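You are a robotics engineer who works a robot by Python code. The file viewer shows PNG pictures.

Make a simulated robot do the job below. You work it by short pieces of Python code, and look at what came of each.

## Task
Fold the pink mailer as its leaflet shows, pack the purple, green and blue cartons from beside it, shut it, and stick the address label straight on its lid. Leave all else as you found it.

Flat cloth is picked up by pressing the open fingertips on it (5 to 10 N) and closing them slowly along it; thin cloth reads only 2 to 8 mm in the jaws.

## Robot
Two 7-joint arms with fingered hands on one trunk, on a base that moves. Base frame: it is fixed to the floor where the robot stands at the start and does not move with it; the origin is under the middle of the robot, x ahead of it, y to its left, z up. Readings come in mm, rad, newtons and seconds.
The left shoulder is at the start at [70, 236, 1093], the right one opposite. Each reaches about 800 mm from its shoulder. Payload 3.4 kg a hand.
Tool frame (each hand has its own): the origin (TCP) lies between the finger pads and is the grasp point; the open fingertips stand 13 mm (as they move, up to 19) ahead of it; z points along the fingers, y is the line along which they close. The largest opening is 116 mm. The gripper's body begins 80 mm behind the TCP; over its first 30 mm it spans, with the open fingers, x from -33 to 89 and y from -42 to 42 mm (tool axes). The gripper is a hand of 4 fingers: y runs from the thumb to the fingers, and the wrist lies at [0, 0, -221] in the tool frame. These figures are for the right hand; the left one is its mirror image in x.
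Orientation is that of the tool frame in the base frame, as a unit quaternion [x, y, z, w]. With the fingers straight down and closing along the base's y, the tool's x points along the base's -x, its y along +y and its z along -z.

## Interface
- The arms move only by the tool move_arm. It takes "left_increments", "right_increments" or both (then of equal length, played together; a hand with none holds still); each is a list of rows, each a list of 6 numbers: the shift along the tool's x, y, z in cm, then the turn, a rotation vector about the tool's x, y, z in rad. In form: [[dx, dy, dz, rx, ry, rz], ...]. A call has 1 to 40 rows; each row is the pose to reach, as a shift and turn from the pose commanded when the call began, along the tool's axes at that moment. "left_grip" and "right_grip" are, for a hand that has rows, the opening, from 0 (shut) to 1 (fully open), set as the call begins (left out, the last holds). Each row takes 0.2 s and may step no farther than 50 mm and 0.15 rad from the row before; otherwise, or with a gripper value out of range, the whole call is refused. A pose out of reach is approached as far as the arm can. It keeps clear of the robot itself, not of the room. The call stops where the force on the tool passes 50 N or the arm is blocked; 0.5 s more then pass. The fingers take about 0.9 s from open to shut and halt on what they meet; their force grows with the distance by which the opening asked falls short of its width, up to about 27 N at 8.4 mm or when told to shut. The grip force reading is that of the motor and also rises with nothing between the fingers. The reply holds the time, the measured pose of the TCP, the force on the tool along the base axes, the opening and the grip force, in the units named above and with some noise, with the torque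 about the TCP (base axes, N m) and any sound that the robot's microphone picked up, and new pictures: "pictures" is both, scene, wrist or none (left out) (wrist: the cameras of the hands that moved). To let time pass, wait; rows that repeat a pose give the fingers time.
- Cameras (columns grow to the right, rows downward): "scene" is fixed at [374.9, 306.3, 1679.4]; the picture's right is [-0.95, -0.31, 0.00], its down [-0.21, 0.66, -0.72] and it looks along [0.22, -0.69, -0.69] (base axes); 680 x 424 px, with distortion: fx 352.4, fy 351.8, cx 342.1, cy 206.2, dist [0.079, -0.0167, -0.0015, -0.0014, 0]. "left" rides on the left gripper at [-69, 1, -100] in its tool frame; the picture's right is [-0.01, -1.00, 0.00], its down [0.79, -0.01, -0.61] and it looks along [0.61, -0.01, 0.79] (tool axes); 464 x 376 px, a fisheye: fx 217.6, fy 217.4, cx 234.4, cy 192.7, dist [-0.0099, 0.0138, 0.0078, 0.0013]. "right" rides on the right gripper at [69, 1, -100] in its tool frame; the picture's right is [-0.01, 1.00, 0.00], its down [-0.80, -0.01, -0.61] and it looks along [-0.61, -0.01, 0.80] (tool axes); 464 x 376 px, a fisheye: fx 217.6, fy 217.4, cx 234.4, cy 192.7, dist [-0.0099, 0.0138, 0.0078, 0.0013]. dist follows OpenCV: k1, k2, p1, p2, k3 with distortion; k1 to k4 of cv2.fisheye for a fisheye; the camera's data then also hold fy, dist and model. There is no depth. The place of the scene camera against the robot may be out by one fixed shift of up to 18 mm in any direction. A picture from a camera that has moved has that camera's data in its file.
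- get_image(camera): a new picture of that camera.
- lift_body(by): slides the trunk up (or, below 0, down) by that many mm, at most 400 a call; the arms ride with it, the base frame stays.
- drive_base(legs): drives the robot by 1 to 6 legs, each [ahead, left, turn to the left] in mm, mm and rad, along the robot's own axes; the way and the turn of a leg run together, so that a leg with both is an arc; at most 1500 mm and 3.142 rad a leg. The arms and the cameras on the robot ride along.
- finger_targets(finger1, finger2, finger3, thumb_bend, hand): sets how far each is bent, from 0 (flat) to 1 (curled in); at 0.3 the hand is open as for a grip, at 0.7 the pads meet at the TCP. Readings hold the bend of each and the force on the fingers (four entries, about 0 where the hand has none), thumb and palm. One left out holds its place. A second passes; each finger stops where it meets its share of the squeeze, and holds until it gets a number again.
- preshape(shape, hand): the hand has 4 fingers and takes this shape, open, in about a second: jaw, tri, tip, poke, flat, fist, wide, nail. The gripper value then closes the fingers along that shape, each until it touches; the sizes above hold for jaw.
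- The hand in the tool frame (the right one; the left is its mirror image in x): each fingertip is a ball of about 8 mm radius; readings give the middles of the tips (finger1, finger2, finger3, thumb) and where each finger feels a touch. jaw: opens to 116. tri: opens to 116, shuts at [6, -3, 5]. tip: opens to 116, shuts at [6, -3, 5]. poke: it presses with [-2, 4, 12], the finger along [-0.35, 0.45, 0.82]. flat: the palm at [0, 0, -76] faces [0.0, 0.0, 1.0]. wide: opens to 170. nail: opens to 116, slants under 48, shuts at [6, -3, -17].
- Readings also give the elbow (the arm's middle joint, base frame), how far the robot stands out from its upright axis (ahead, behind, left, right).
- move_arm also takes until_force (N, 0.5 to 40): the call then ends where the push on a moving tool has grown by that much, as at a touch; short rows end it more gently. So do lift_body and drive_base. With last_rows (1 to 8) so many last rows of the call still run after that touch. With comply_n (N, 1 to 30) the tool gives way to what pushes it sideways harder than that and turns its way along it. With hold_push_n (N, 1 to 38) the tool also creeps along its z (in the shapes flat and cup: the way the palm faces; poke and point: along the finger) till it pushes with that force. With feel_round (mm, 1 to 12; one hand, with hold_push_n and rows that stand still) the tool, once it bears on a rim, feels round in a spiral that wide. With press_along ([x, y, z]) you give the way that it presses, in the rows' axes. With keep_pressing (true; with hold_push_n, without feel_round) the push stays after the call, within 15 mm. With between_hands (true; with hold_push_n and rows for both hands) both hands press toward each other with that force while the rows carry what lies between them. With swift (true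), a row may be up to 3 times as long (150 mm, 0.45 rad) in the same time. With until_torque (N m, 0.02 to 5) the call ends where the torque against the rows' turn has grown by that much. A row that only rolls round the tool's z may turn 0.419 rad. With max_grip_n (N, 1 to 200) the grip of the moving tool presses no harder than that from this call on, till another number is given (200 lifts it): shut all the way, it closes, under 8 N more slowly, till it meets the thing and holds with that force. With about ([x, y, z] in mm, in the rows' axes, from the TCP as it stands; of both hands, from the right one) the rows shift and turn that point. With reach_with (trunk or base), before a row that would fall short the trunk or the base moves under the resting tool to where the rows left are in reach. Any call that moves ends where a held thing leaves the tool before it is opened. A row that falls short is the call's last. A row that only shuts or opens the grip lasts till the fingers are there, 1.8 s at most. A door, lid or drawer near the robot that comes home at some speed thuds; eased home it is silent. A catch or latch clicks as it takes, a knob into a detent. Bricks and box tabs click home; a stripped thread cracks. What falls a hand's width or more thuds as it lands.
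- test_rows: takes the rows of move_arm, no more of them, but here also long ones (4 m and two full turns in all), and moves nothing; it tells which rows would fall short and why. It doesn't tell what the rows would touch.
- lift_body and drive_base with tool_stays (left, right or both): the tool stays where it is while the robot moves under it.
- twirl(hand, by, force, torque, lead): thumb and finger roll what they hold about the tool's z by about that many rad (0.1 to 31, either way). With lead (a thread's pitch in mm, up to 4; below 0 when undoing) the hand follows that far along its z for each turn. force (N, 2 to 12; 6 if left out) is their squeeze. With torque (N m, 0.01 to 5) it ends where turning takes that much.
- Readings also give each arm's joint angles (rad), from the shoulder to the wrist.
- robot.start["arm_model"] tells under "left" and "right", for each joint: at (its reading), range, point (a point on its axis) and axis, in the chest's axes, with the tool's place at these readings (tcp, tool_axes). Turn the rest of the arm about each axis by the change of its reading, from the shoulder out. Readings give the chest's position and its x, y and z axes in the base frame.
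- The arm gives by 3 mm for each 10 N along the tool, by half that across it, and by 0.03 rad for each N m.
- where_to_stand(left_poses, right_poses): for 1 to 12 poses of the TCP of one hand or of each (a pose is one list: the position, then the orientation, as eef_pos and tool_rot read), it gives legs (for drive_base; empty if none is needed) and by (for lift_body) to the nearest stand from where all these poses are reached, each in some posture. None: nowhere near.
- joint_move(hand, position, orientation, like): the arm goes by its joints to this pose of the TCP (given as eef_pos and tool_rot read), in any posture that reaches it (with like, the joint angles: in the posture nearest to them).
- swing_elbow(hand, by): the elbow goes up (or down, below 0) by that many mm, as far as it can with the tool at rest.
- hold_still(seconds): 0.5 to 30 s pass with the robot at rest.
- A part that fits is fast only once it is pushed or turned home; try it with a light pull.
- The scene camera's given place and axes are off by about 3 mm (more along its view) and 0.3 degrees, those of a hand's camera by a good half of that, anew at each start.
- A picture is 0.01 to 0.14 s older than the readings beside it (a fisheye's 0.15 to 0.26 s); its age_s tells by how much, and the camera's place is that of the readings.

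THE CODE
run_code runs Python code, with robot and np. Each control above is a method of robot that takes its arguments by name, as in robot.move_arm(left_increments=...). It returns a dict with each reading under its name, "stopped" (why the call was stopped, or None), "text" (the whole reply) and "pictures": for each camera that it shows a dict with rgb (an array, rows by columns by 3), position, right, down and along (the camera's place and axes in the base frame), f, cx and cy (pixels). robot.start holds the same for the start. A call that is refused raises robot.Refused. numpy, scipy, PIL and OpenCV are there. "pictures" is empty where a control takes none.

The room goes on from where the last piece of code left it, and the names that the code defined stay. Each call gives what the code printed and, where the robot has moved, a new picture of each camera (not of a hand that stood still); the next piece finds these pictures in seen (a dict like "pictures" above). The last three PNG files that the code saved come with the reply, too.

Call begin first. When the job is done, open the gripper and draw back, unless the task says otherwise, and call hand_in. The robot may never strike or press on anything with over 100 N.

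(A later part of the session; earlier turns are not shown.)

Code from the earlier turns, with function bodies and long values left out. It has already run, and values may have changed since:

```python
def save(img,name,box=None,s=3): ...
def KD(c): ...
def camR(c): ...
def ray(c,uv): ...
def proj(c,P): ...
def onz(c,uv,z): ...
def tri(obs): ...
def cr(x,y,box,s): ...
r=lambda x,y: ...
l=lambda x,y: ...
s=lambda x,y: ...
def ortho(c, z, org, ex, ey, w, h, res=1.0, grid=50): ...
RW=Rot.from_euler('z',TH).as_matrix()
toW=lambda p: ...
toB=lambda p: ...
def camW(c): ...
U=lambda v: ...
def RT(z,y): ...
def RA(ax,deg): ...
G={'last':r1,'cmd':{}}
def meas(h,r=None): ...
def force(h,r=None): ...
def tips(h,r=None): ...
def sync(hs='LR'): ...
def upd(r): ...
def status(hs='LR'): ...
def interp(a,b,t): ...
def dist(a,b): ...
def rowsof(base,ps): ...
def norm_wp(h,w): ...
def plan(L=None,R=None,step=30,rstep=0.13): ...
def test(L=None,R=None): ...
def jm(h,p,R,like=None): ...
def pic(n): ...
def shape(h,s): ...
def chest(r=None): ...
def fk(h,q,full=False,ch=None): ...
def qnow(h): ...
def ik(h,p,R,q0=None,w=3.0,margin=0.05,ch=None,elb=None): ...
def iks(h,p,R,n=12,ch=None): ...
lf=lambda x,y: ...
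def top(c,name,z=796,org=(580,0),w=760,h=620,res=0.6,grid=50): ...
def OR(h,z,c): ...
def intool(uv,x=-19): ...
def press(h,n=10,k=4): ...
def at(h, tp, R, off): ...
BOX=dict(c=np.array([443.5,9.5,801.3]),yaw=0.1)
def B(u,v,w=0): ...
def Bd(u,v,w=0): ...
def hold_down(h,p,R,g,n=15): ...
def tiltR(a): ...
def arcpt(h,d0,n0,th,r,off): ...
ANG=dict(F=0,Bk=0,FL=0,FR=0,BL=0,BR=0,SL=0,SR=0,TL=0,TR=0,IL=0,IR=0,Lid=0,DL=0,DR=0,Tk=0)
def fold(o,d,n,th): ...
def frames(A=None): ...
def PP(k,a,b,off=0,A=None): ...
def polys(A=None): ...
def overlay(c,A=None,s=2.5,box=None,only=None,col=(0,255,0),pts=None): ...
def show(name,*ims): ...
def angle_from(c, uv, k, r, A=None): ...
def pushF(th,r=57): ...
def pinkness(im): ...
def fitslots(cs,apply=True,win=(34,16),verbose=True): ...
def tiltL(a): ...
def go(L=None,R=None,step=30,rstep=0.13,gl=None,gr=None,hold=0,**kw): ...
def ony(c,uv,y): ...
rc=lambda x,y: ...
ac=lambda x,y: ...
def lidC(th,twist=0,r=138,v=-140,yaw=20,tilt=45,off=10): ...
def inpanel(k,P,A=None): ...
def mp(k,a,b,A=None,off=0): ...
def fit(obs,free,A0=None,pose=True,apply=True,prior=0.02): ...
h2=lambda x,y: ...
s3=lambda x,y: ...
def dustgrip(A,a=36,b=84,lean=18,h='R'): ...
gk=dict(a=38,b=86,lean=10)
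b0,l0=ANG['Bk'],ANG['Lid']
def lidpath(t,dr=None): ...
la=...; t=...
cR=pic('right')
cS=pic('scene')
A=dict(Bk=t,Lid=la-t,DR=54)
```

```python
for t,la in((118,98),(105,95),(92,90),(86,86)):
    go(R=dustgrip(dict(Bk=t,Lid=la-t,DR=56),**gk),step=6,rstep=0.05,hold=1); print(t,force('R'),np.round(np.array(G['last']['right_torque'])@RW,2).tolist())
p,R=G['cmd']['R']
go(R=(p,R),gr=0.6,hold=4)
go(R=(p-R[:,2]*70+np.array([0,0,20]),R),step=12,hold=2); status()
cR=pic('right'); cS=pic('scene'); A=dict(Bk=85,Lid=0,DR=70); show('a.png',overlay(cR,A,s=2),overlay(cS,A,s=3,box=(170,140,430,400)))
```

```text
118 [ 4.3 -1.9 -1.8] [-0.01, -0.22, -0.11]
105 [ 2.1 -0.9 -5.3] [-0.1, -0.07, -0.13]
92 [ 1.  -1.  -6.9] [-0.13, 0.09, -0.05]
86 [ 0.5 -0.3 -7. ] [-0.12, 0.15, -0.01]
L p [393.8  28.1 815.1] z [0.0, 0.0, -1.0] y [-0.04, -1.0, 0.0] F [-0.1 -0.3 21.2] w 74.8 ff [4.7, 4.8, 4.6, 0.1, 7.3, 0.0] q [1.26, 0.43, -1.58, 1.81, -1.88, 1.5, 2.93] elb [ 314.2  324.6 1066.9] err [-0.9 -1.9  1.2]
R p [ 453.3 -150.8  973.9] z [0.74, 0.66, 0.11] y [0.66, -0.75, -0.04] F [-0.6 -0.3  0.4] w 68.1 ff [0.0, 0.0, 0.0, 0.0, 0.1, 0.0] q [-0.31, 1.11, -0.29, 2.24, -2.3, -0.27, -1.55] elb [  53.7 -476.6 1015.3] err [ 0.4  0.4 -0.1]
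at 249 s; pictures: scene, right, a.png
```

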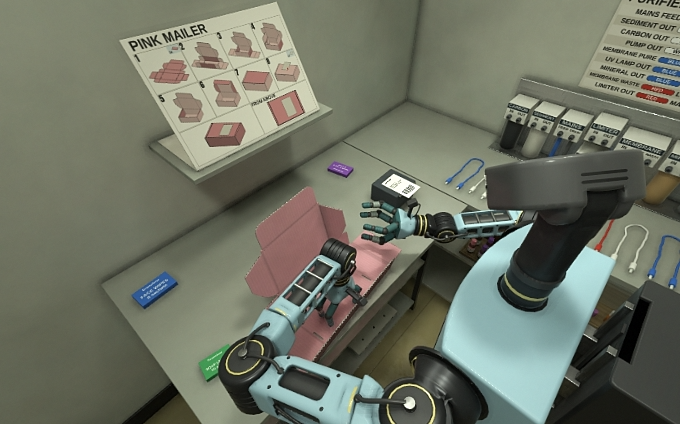

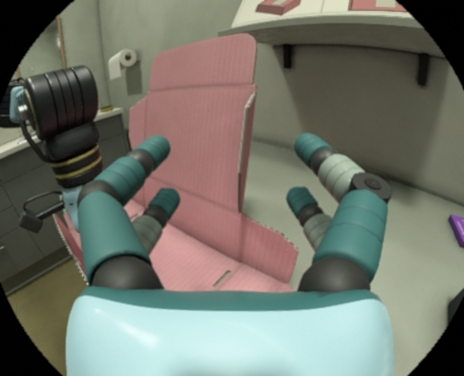

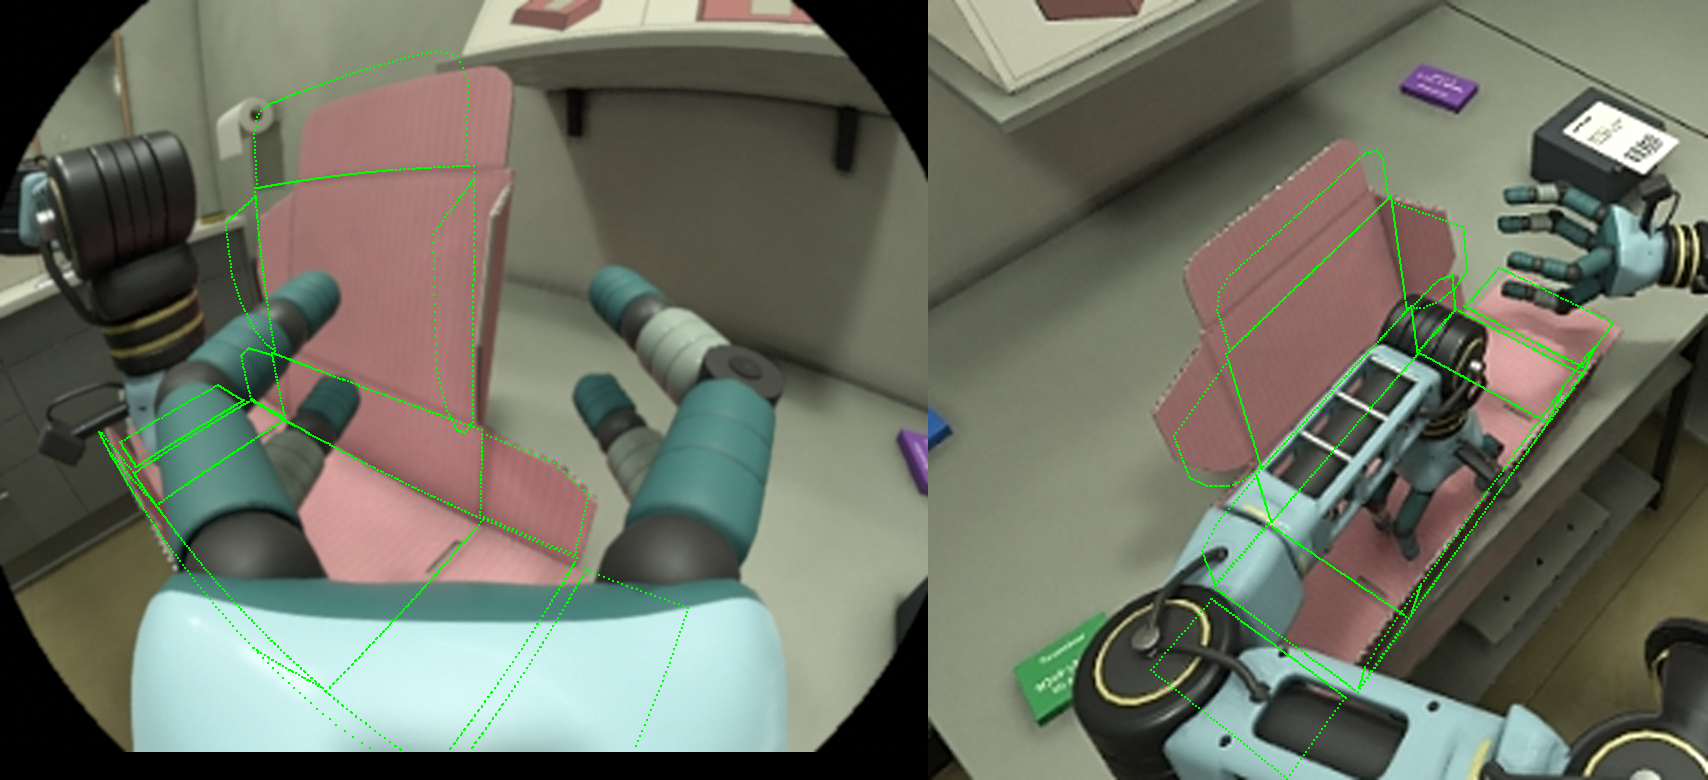

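```python
obs=[(cR,h2(514,171),('Lid',150,-108)),(cR,h2(297,189),('Lid',150,108)),(cR,h2(444,556),('base',41,-113)),(cR,h2(597,503),('BR',71.5,55)),(cR,h2(583,557),('BR',71.5,3)),(cR,h2(492,212),('DR',65.5,122)),(cR,h2(481,520),('base',77.5,-116)),
(cS,s3(1446,211),('DR',65.5,122)),(cS,s3(1153,410),('DL',65.5,122)),(cS,s3(1620,331),('IR',70,-72)),(cS,s3(1202,332),('Lid',150,108)),(cS,s3(1374,195),('Lid',150,-108)),(cS,s3(1368,582),('base',-41,113)),(cS,s3(1512,408),('base',-41,-113))]
fit(obs,['Bk','Lid','DR'],dict(Bk=80,Lid=-5,DR=70))
show('a.png',overlay(cR,s=2),overlay(cS,s=3,box=(170,140,430,400)))
```

```text
{'Bk': 84.8, 'Lid': -10.3, 'DR': 64.3} [437.   17.2 801.3] 5.32 res [1.7 4.1 3.6 2.3 4.8 1.8 3.6 3.4 2.3 2.1 1.6 6.  1.5 1.5]
at 249 s; pictures: a.png
```

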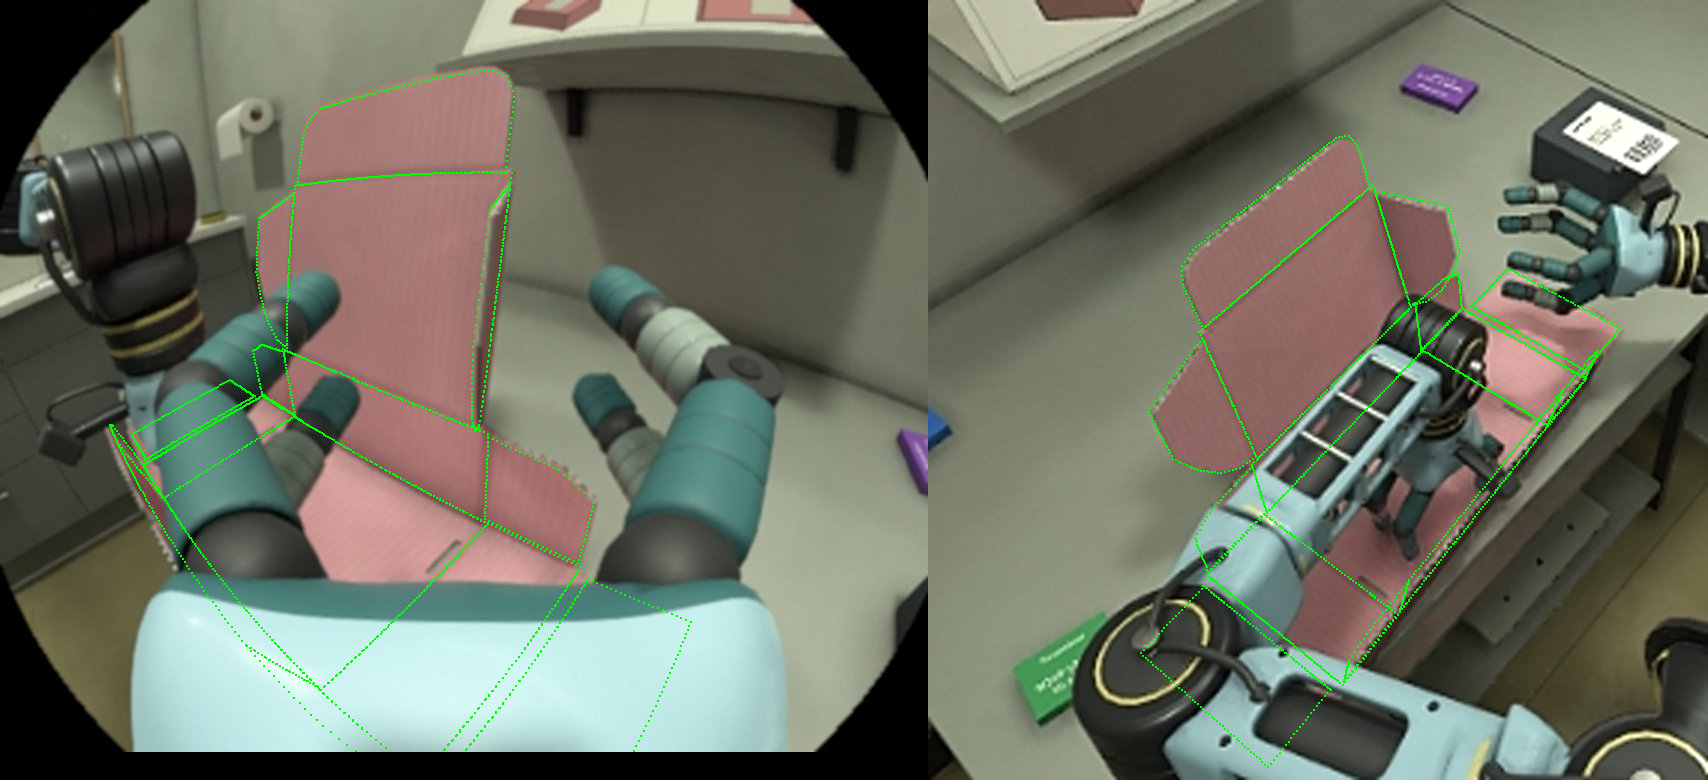

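```python
sync('L'); p,R=G['cmd']['L']
hp=B(-28,-8); NL=OR('L',(0,0,-1),Bd(-1,0.25))
go(L=[(p+np.array([0,0,15]),R),((hp[0],hp[1],830),NL)],step=12)
hold_down('L',hp,NL,0.6,28); status('L')
P=dustgrip({},**gk)
path=[dustgrip(dict(Bk=t,Lid=la-t,DR=58),**gk) for t,la in((92,66),(105,58),(118,54),(131,52),(110,48),(90,46))]
test(R=[P]+path)
go(R=(P[0]-P[1][:,2]*50,P[1]),gr=0.45,step=15); go(R=P,step=10,hold=2,until_force=4); status('R')
go(R=P,gr=0,hold=4,max_grip_n=22); status('R')
```

```text
STOP stopped in row 4 (left hand): the held thing left the tool; the commanded pose is now the 
   STOP stopped in row 5 (left hand): the force on the tool changed by as much as was asked; the c
L p [409.9   5.6 814.9] z [0.0, -0.0, -1.0] y [-0.15, -0.99, 0.0] F [ 0.1  1.2 26.1] w 68.5 ff [6.7, 6.1, 3.4, 0.0, 9.3, 0.0] q [1.26, 0.34, -1.58, 1.69, -1.87, 1.5, 2.79] elb [ 322.6  298.1 1066.5] err [0. 0. 0.]
every row is in reach
right fingertips at the last pose, as now bent (base frame): [[655.0, -413.0, 959.0], [636.0, -404.0, 928.0], [628.0, -325.0, 959.0], [648.0, -335.0, 989.0]]
R p [ 520.6 -101.7  967. ] z [0.86, 0.5, -0.07] y [0.49, -0.86, -0.11] F [-0.6  0.3 -0.6] w 51.9 ff [0.0, 0.0, 0.0, 0.0, 0.0, 0.0] q [-0.13, 0.34, -0.23, 2.21, -2.57, 0.49, -1.69] elb [  62.3 -322.   882.8] err [1.6 0.3 0.2]
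R p [ 520.8 -101.6  967. ] z [0.86, 0.5, -0.07] y [0.5, -0.86, -0.11] F [ 0.2  0.2 -0.6] w 0.0 ff [19.7, 19.5, 18.2, 0.0, 20.9, 0.0] q [-0.13, 0.34, -0.23, 2.21, -2.57, 0.49, -1.69] elb [  62.3 -322.   882.8] err [1.8 0.3 0.2]
at 262 s; pictures: scene, right, left
```

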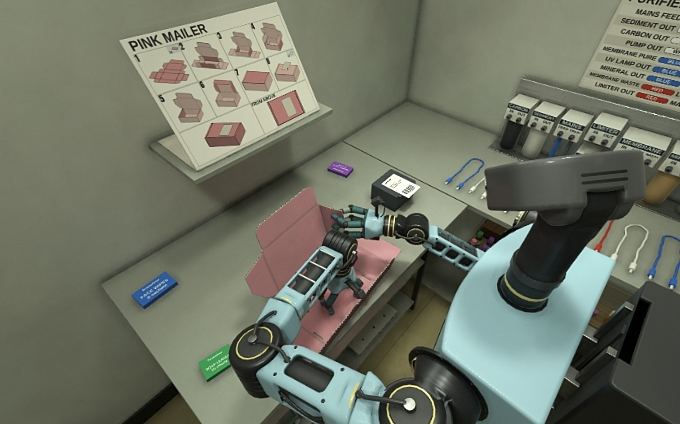

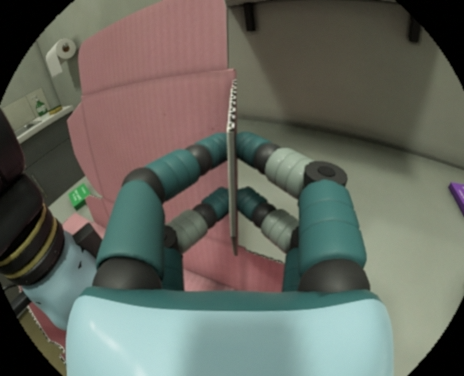

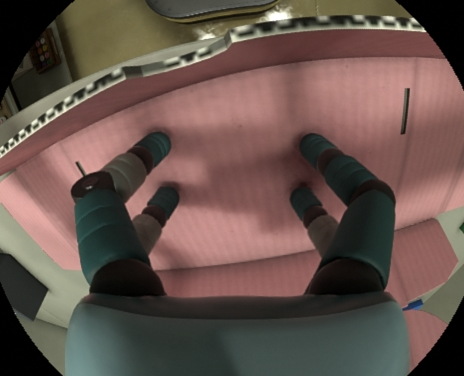

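```python
for P in path:
    go(R=P,step=6,rstep=0.06,hold=1); print(force('R'),np.round(np.array(G['last']['right_torque'])@RW,2).tolist(),force('L'),np.round(qnow('R'),2).tolist(),toW(G['last']['right_elbow']))
    if P is path[3]: c1=pic('right')
    if np.linalg.norm(force('R'))>20: break
p,R=G['cmd']['R']
go(R=(p,R),gr=0.7,hold=4)
go(R=(p-R[:,2]*80+np.array([0,0,0]),R),step=12,hold=2); status()
cR=pic('right'); cS=pic('scene'); A=dict(Bk=90,Lid=-45,DR=62); show('a.png',overlay(cR,A,s=2),overlay(cS,A,s=3,box=(170,140,430,400)))
```

```text
[2.7 1.4 1.7] [-0.02, -0.47, 0.0] [ 0.2  0.6 28.5] [-0.01, 0.45, -0.21, 2.18, -2.36, 0.64, -1.63] [  93.1 -352.   901.3]
[ 5.3  1.6 10.1] [0.1, -0.76, -0.05] [ 1.   0.3 28.2] [0.04, 0.44, -0.2, 2.21, -2.39, 0.82, -1.51] [ 103.9 -347.   896.9]
[ 1.4 -4.8 16.4] [0.02, -0.08, 0.06] [ 2.9  0.6 26.9] [0.04, 0.45, -0.19, 2.23, -2.39, 0.91, -1.44] [ 106.8 -350.3  899.3]
[-0.1 -4.6 13.5] [-0.05, 0.15, 0.02] [ 2.8  0.7 26.7] [0.0, 0.47, -0.18, 2.26, -2.38, 0.94, -1.42] [  95.6 -353.2  901.8]
[ 0.5 -4.3  6.2] [-0.07, 0.18, 0.01] [ 0.5  3.1 29.2] [0.18, 0.43, -0.21, 2.14, -2.36, 1.06, -1.38] [ 141.7 -341.9  904.7]
[ 0.3 -2.4  1.4] [-0.06, 0.13, 0.01] [-0.2  3.6 27.3] [0.3, 0.41, -0.25, 2.02, -2.34, 1.1, -1.37] [ 168.9 -339.2  915.2]
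L p [410.8   5.2 815.3] z [0.0, -0.0, -1.0] y [-0.16, -0.99, 0.0] F [-0.6  1.6 28.1] w 69.2 ff [12.4, 2.7, 6.1, 0.0, 7.5, 0.1] q [1.27, 0.33, -1.58, 1.69, -1.87, 1.5, 2.79] elb [ 322.4  296.6 1067.9] err [ 1.  -0.4  0.4]
R p [ 508.4 -148.4  996.9] z [0.67, 0.58, -0.46] y [0.45, -0.81, -0.37] F [ 0.1 -0.8 -0.9] w 80.6 ff [0.1, 0.0, 0.1, 0.1, 0.0, 0.1] q [0.16, 0.53, -0.05, 2.26, -2.19, 1.2, -1.33] elb [ 132.1 -375.   919.3] err [ 2.2  0.8 -0.4]
at 275 s; pictures: scene, right, a.png
```

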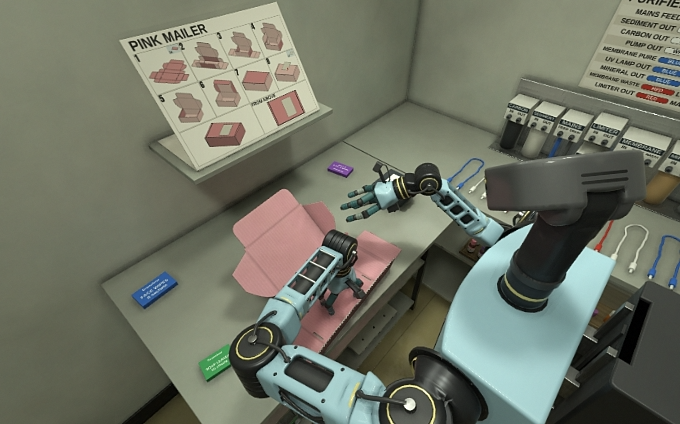

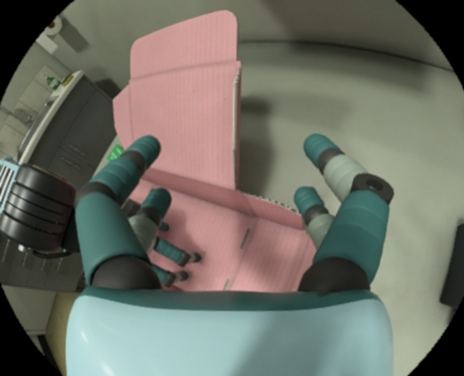

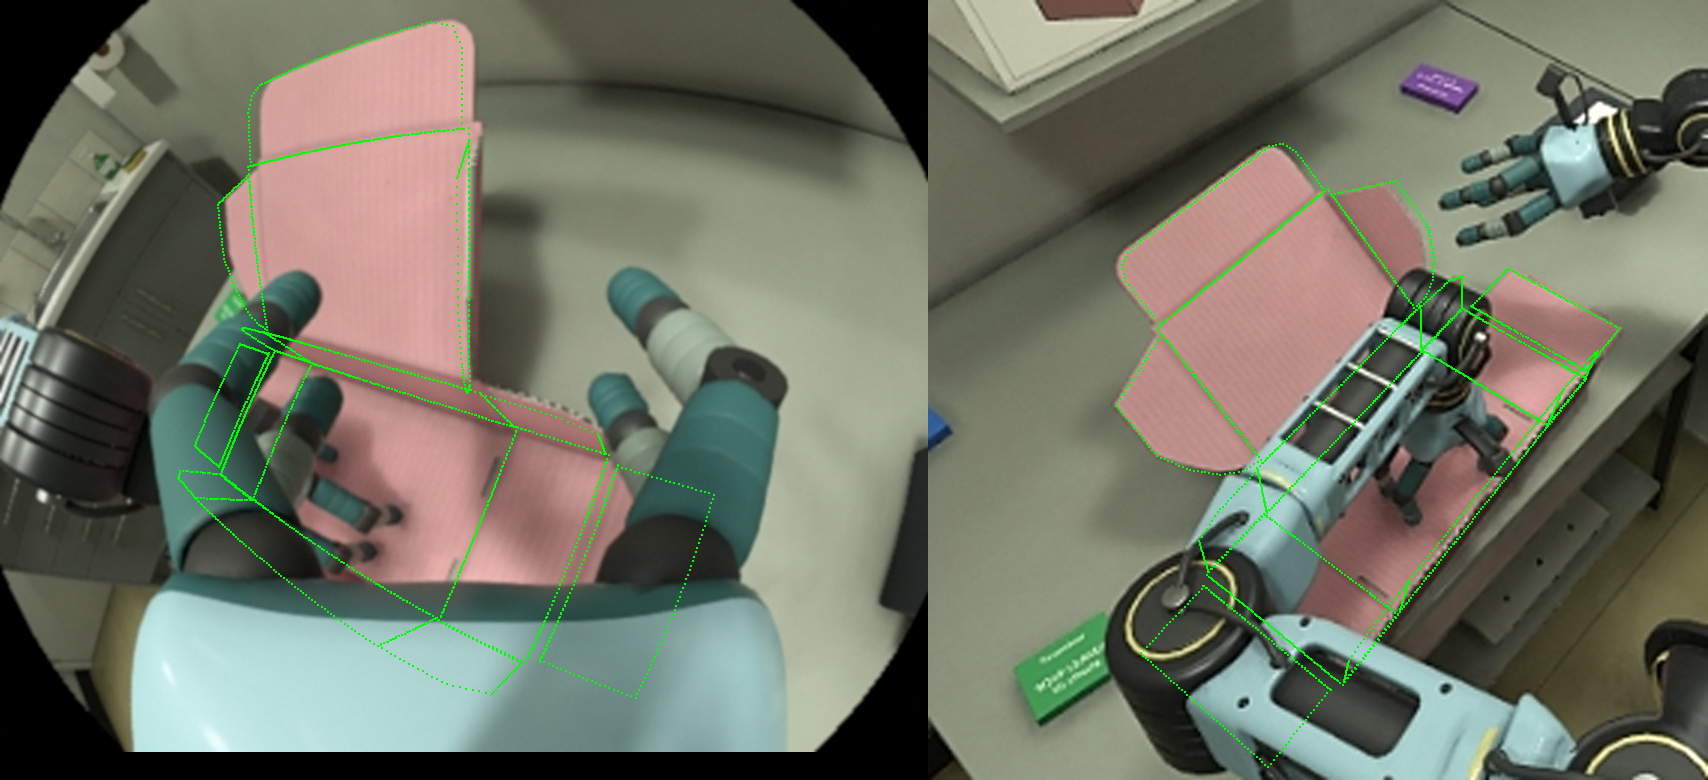

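```python
obs=[(cR,h2(482,123),('Lid',150,-108)),(cR,h2(258,163),('Lid',150,108)),(cR,h2(491,477),('base',41,-113)),(cR,h2(599,426),('BR',71.5,55)),(cR,h2(609,455),('BR',71.5,3)),(cR,h2(475,385),('Bk',73.5,-112)),(cR,h2(508,428),('base',77.5,-116)),(cR,h2(225,204),('DL',65.5,122)),
(cS,s3(1393,183),('DR',65.5,122)),(cS,s3(1114,404),('DL',65.5,122)),(cS,s3(1620,329),('IR',70,-72)),(cS,s3(1508,270),('IR',70,72)),(cS,s3(1152,326),('Lid',150,108)),(cS,s3(1325,191),('Lid',150,-108)),(cS,s3(1368,582),('base',-41,113)),(cS,s3(1512,408),('base',-41,-113))]
fit(obs,['Bk','Lid','DR'],dict(Bk=88,Lid=-45,DR=66))
show('a.png',overlay(c1,dict(Bk=120,Lid=-68),s=2))
wp=[((450,-230,1000),OR('R',(0.3,0.4,-0.9),(1,-0.5,0))),((400,-200,960),OR('R',(0.1,0.1,-1),(0.2,-1,0)))]
test(R=wp); go(R=wp,hold=1); status('R')
```

```text
{'Bk': 86.5, 'Lid': -44.2, 'DR': 62.0} [435.4  16.9 801.3] 5.34 res [2.9 0.9 3.  2.7 3.1 1.5 5.  2.9 3.8 1.3 0.6 1.  0.7 2.4 2.  2.4]
every row is in reach
right fingertips at the last pose, as now bent (base frame): [[402.0, -400.0, 949.0], [410.0, -363.0, 952.0], [503.0, -385.0, 963.0], [495.0, -422.0, 960.0]]
R p [ 400.  -202.1  960.6] z [0.1, 0.1, -0.99] y [-0.98, -0.19, -0.12] F [-0.3  0.6 -0.5] w 80.6 ff [0.0, 0.1, 0.0, 0.0, 0.0, 0.0] q [0.95, 0.98, -0.78, 2.2, -1.74, 1.83, 0.85] elb [ 216.1 -452.7 1067.9] err [ 0.  -2.1  0.6]
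at 280 s; pictures: scene, right, a.png
```

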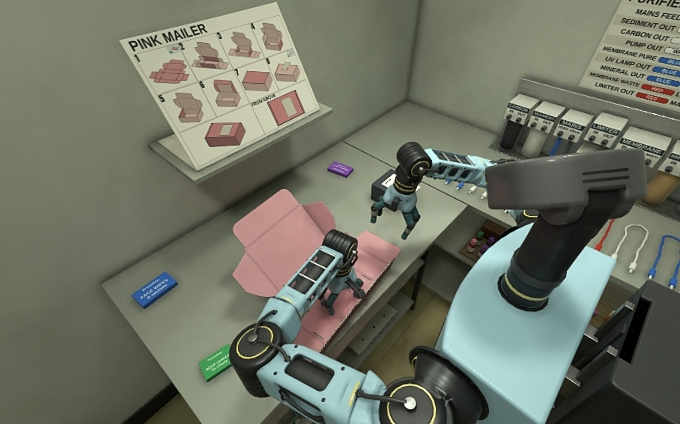

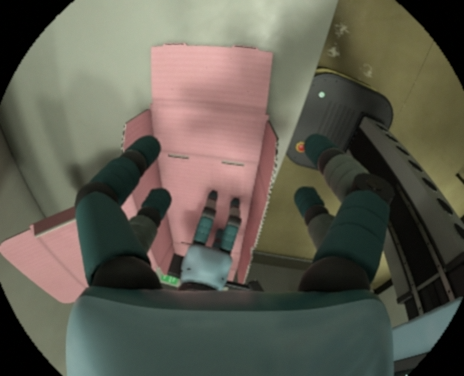

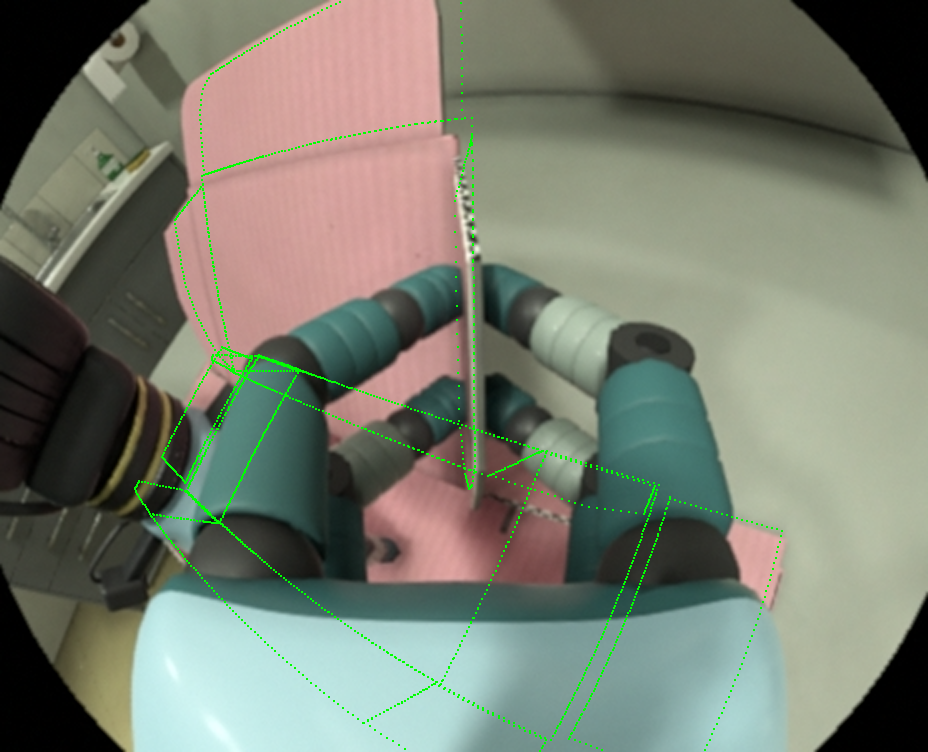

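```python
cR=pic('right'); fitslots([cR],False); show('a.png',overlay(cR,s=4.5,box=(90,30,330,300)))
```

```text
slots 2 c [433.9  10.7] yaw 5.37 res [[1.0, 0.1], [-1.0, -0.1]]
at 280 s; pictures: a.png
```

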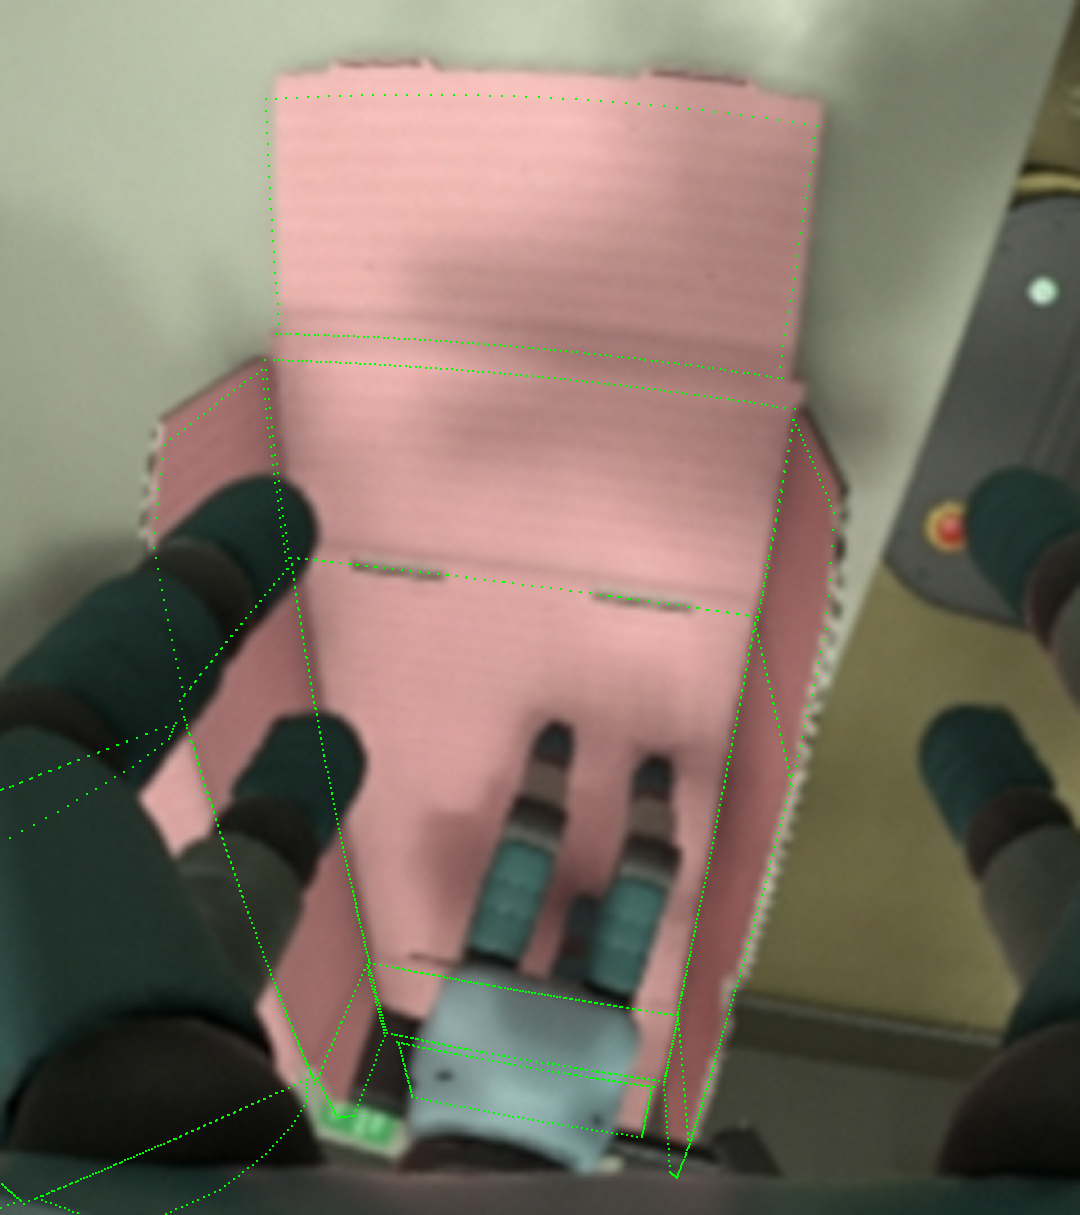

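```python
BOX['c'][:2]=(434.6,14); ANG['F']=79
def unhold(h,dz=15):
    sync(h); p,R=G['cmd'][h]; tgt=(p+np.array([0,0,dz]),R)
    for i in range(3):
        r=go(**{h:tgt},step=10)
        if not r['stopped']: break
unhold('L')
hp=B(20,45); NL=OR('L',(0,0,-1),Bd(-1,0.2))
hold_down('L',hp,NL,0.45,28); status('L')
shape('R','nail')
def tiltR(a): return OR('R',Bd(np.sin(np.radians(a)),0,-np.cos(np.radians(a))),Bd(0,-1))
offN=np.array([0,26.8,-14.7])
def pushF(th,r=57,v=-68): return at('R',arcpt(B(-77.5,v),Bd(-1,0),(0,0,1),th,r,9.5),tiltR(20),offN)
P=pushF(62)
go(R=[(P[0]+np.array([0,0,60]),P[1]),P],gr=0.38,step=20,hold=1); status('R')
for th in (85,100,112,124,134):
    go(R=pushF(th),step=5,hold=2); print(th,force('R'),G['last']['right_finger forces'])
c1=pic('right')
go(R=[pushF(t) for t in (120,105,90,76)],step=6,hold=1); print(force('R'),G['last']['right_finger forces'])
p,R=G['cmd']['R']
go(R=[(p+np.array([0,0,45]),R),(B(0,-200,140),OR('R',Bd(0.0,0.15,-1),Bd(0,-1)))],hold=2)
cR=pic('right'); fitslots([cR],False); show('a.png',overlay(c1,dict(F=134),s=2),overlay(cR,dict(F=90),s=3,box=(70,0,390,300)))
```

```text
STOP stopped in row 2 (left hand): the force on the tool changed by as much as was asked; the c
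L p [450.   61.8 814.8] z [0.0, 0.0, -1.0] y [-0.1, -0.99, -0.0] F [ 0.6  0.1 27.4] w 49.6 ff [9.0, 3.7, 6.0, 0.0, 9.4, 0.1] q [1.27, 0.47, -1.55, 1.65, -1.85, 1.47, 2.66] elb [ 313.2  333.1 1074.7] err [0. 0. 0.]
R p [359.8 -62.2 843.3] z [0.34, 0.02, -0.94] y [-0.94, -0.09, -0.34] F [ 0.5 -0.3  0.1] w 44.3 ff [0.0, 0.1, 0.1, 0.1, 0.1, 0.0] q [1.06, 0.62, -1.5, 2.28, -2.38, 1.66, 1.5] elb [ 278.2 -371.6 1036. ] err [ 0.9 -0.9  0.8]
85 [-1.  -0.5 -1.4] [0.5, 0.6, 0.0, 0.1, 0.0, 0.0]
100 [-2.   0.2 -1.3] [1.0, 1.1, 0.0, 0.0, 0.0, 0.0]
112 [-2.2 -0.3 -0.2] [1.1, 1.8, 0.0, 0.0, 0.0, 0.1]
124 [-5.   0.3  0.1] [0.8, 3.5, 0.1, 0.0, 0.0, 0.0]
134 [-4.   0.4  1.6] [4.2, 0.8, 0.0, 0.1, 0.0, 0.0]
[0.4 0.1 0.2] [0.0, 0.0, 0.0, 0.0, 0.1, 0.0]
slots found 1
at 300 s; pictures: scene, right, left, a.png
```

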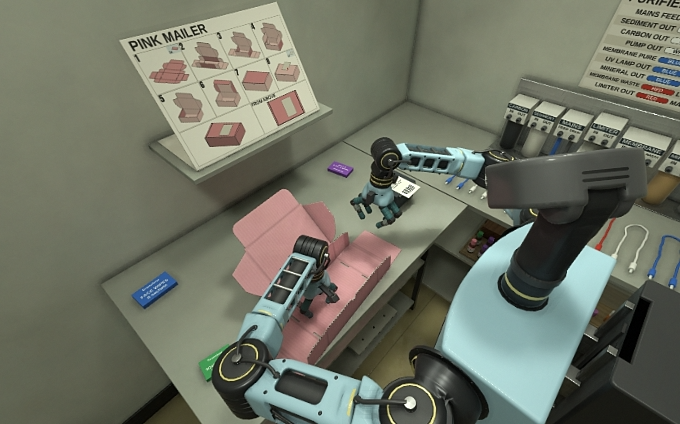

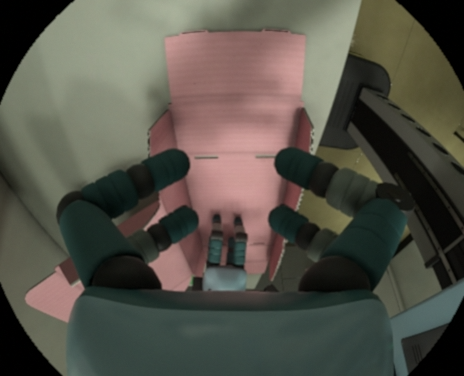

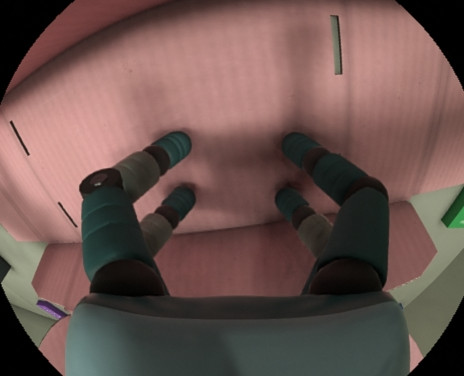

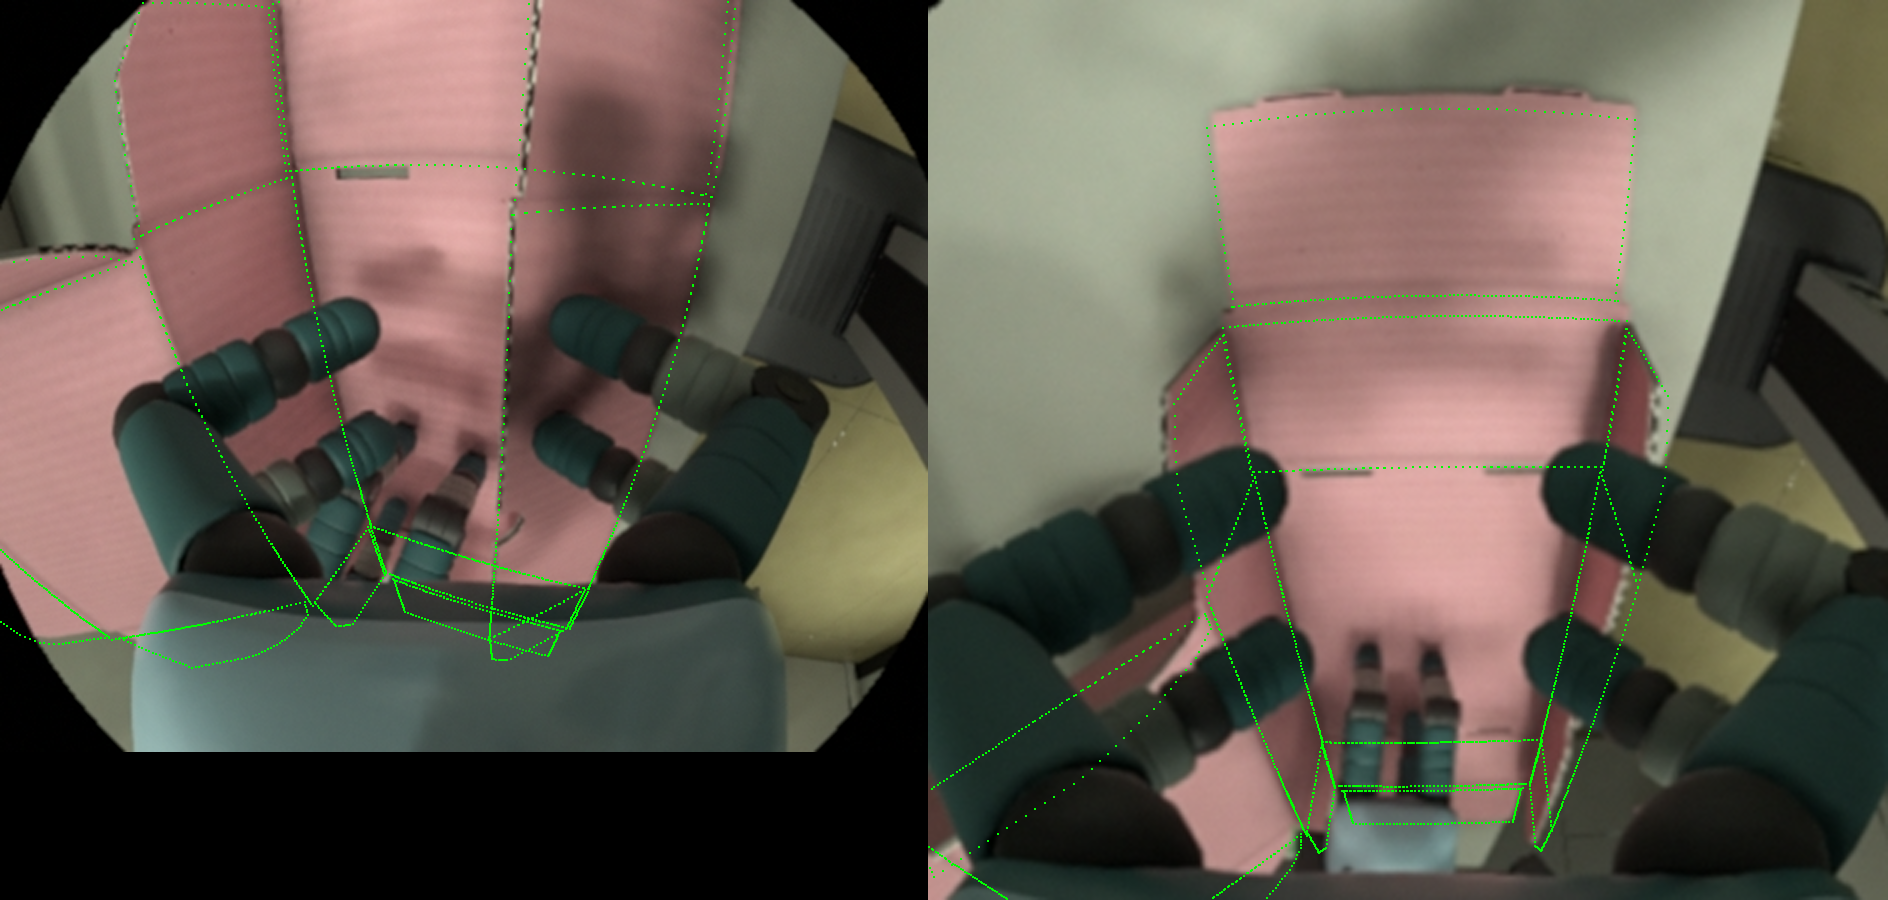

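```python
ANG.update(F=92,Bk=85.5,Lid=-43.5); BOX['c'][:2]=(434.6,13)
shape('R','jaw')
SG={'L':1,'R':-1}
def side_R(h,tilt):  # fingers down and inward, camera outboard
    t=np.radians(tilt); return OR(h,Bd(0,-SG[h]*np.sin(t),-np.cos(t)),Bd(0,SG[h]))
def inner(h,u,vout,hh,tilt=25):  # pose with the inner pegs' mid point at (u, +-vout, hh)
    return at(h,B(u,SG[h]*vout,hh),side_R(h,tilt),(19*SG[h],0,5))
go(R=inner('R',-54,158,100),gr=0.55,hold=1)
go(R=inner('R',-54,158,45),step=10,hold=1,until_force=3); status('R'); print(tips('R')-BOX['c'])
for u,v in((-20,158),(0,150),(0,125),(0,108),(0,97)):
    go(R=inner('R',u,v,45),step=6,hold=1); print(u,v,force('R'),G['last']['right_finger forces'])
c1=pic('right')
go(R=[inner('R',0,160,45),inner('R',0,175,110)],step=12,hold=2)
cR=pic('right'); show('a.png',overlay(c1,dict(FR=126),s=2),overlay(cR,dict(FR=85),s=2))
```

```text
R p [ 397.6 -169.   845.2] z [-0.03, 0.42, -0.91] y [-1.0, -0.08, -0.0] F [ 0.1 -0.3  0.5] w 63.7 ff [0.0, 0.0, 0.0, 0.1, 0.1, 0.0] q [0.86, 1.11, -1.09, 2.02, -1.59, 1.25, 0.7] elb [ 182.1 -469.7 1065.2] err [ 0.3 -0.4  2.4]
[[ -75.7 -200.    31.9]
 [ -77.2 -166.4   46.8]
 [   0.6 -159.1   47.9]
 [   3.8 -193.4   31.8]]
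-20 158 [-5.1 -0.8 -0.3] [0.0, 4.5, 0.0, 0.0, 0.0, 0.0]
0 150 [ -8.1 -10.9   1. ] [2.5, 8.8, 0.0, 0.1, 0.0, 0.1]
0 125 [-10.6 -17.4   8.8] [5.1, 12.7, 0.0, 0.1, 0.0, 0.0]
0 108 [-10.4 -18.1  10.1] [7.3, 11.8, 0.0, 0.0, 0.0, 0.1]
0 97 [-10.4 -17.6  10.8] [12.0, 8.0, 0.0, 0.1, 0.1, 0.0]
at 317 s; pictures: scene, right, a.png
```

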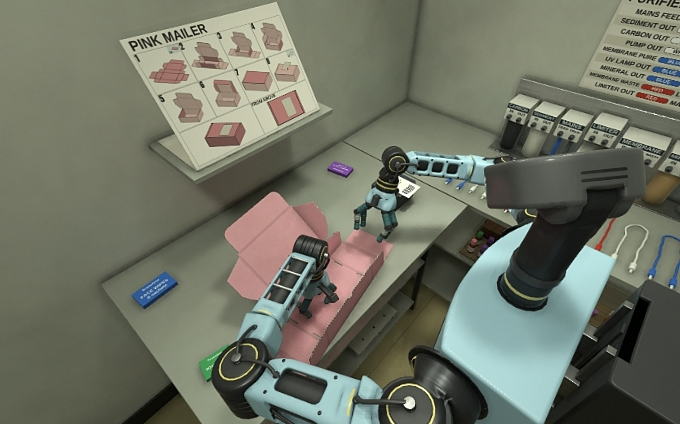

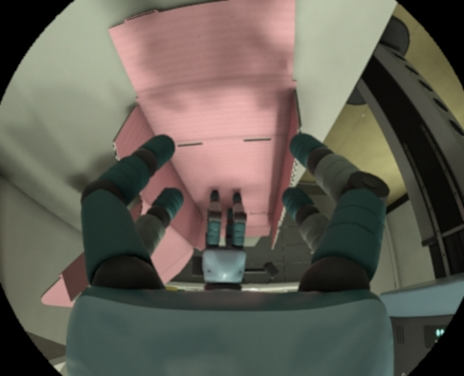

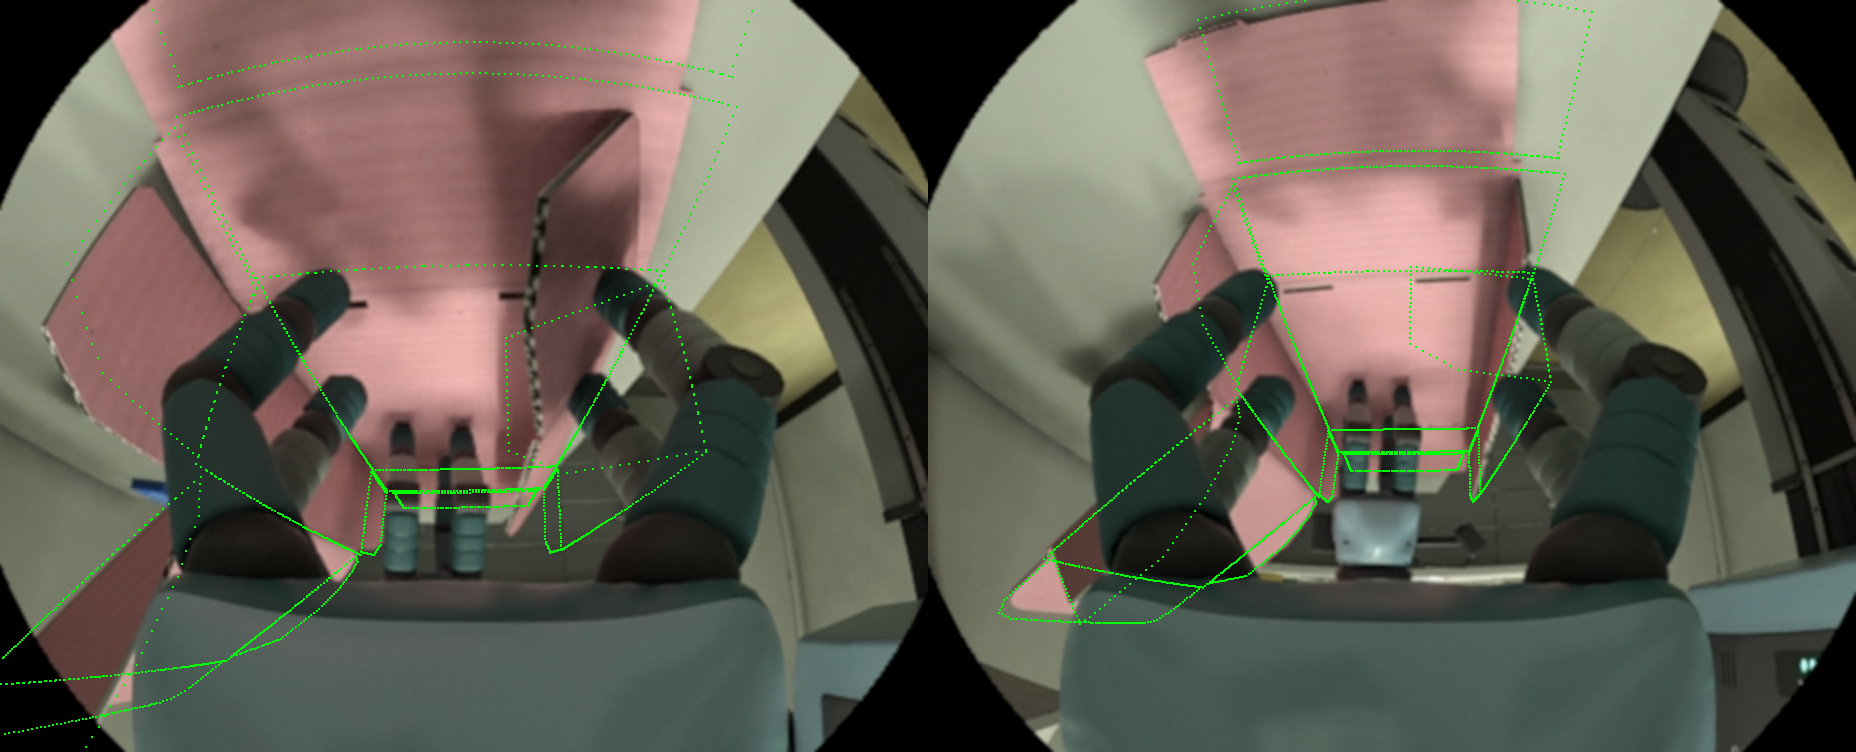

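```python
go(R=(B(0,-190,150),OR('R',Bd(0.0,0.1,-1),Bd(0,-1))),gr=1,hold=3)
cR=pic('right');cL=pic('left'); fitslots([cR,cL],False,win=(44,30)); status()
show('a.png',overlay(cR,s=3.5,box=(90,20,370,300),only=[]),overlay(cL,s=2,only=[]))
```

```text
slots 3 c [439.6  17. ] yaw 10.42 res [[1.5, -0.3], [-0.5, -1.7], [-1.0, 2.0]]
L p [452.5  62.2 816.5] z [0.01, 0.0, -1.0] y [-0.1, -1.0, -0.0] F [ 2.9  3.2 27.8] w 49.7 ff [8.8, 3.3, 5.4, 0.0, 9.9, 0.0] q [1.27, 0.47, -1.55, 1.65, -1.86, 1.48, 2.67] elb [ 314.3  331.2 1074.5] err [2.5 0.4 1.7]
R p [ 454.5 -176.1  952.8] z [-0.01, 0.09, -1.0] y [-1.0, -0.08, -0.0] F [-0.2 -0.2  0. ] w 115.4 ff [0.0, 0.0, 0.1, 0.0, 0.0, 0.0] q [1.26, 0.83, -1.13, 1.86, -1.66, 1.75, 0.89] elb [ 262.6 -421.2 1100.7] err [2.2 0.  1.5]
at 318 s; pictures: scene, right, a.png
```

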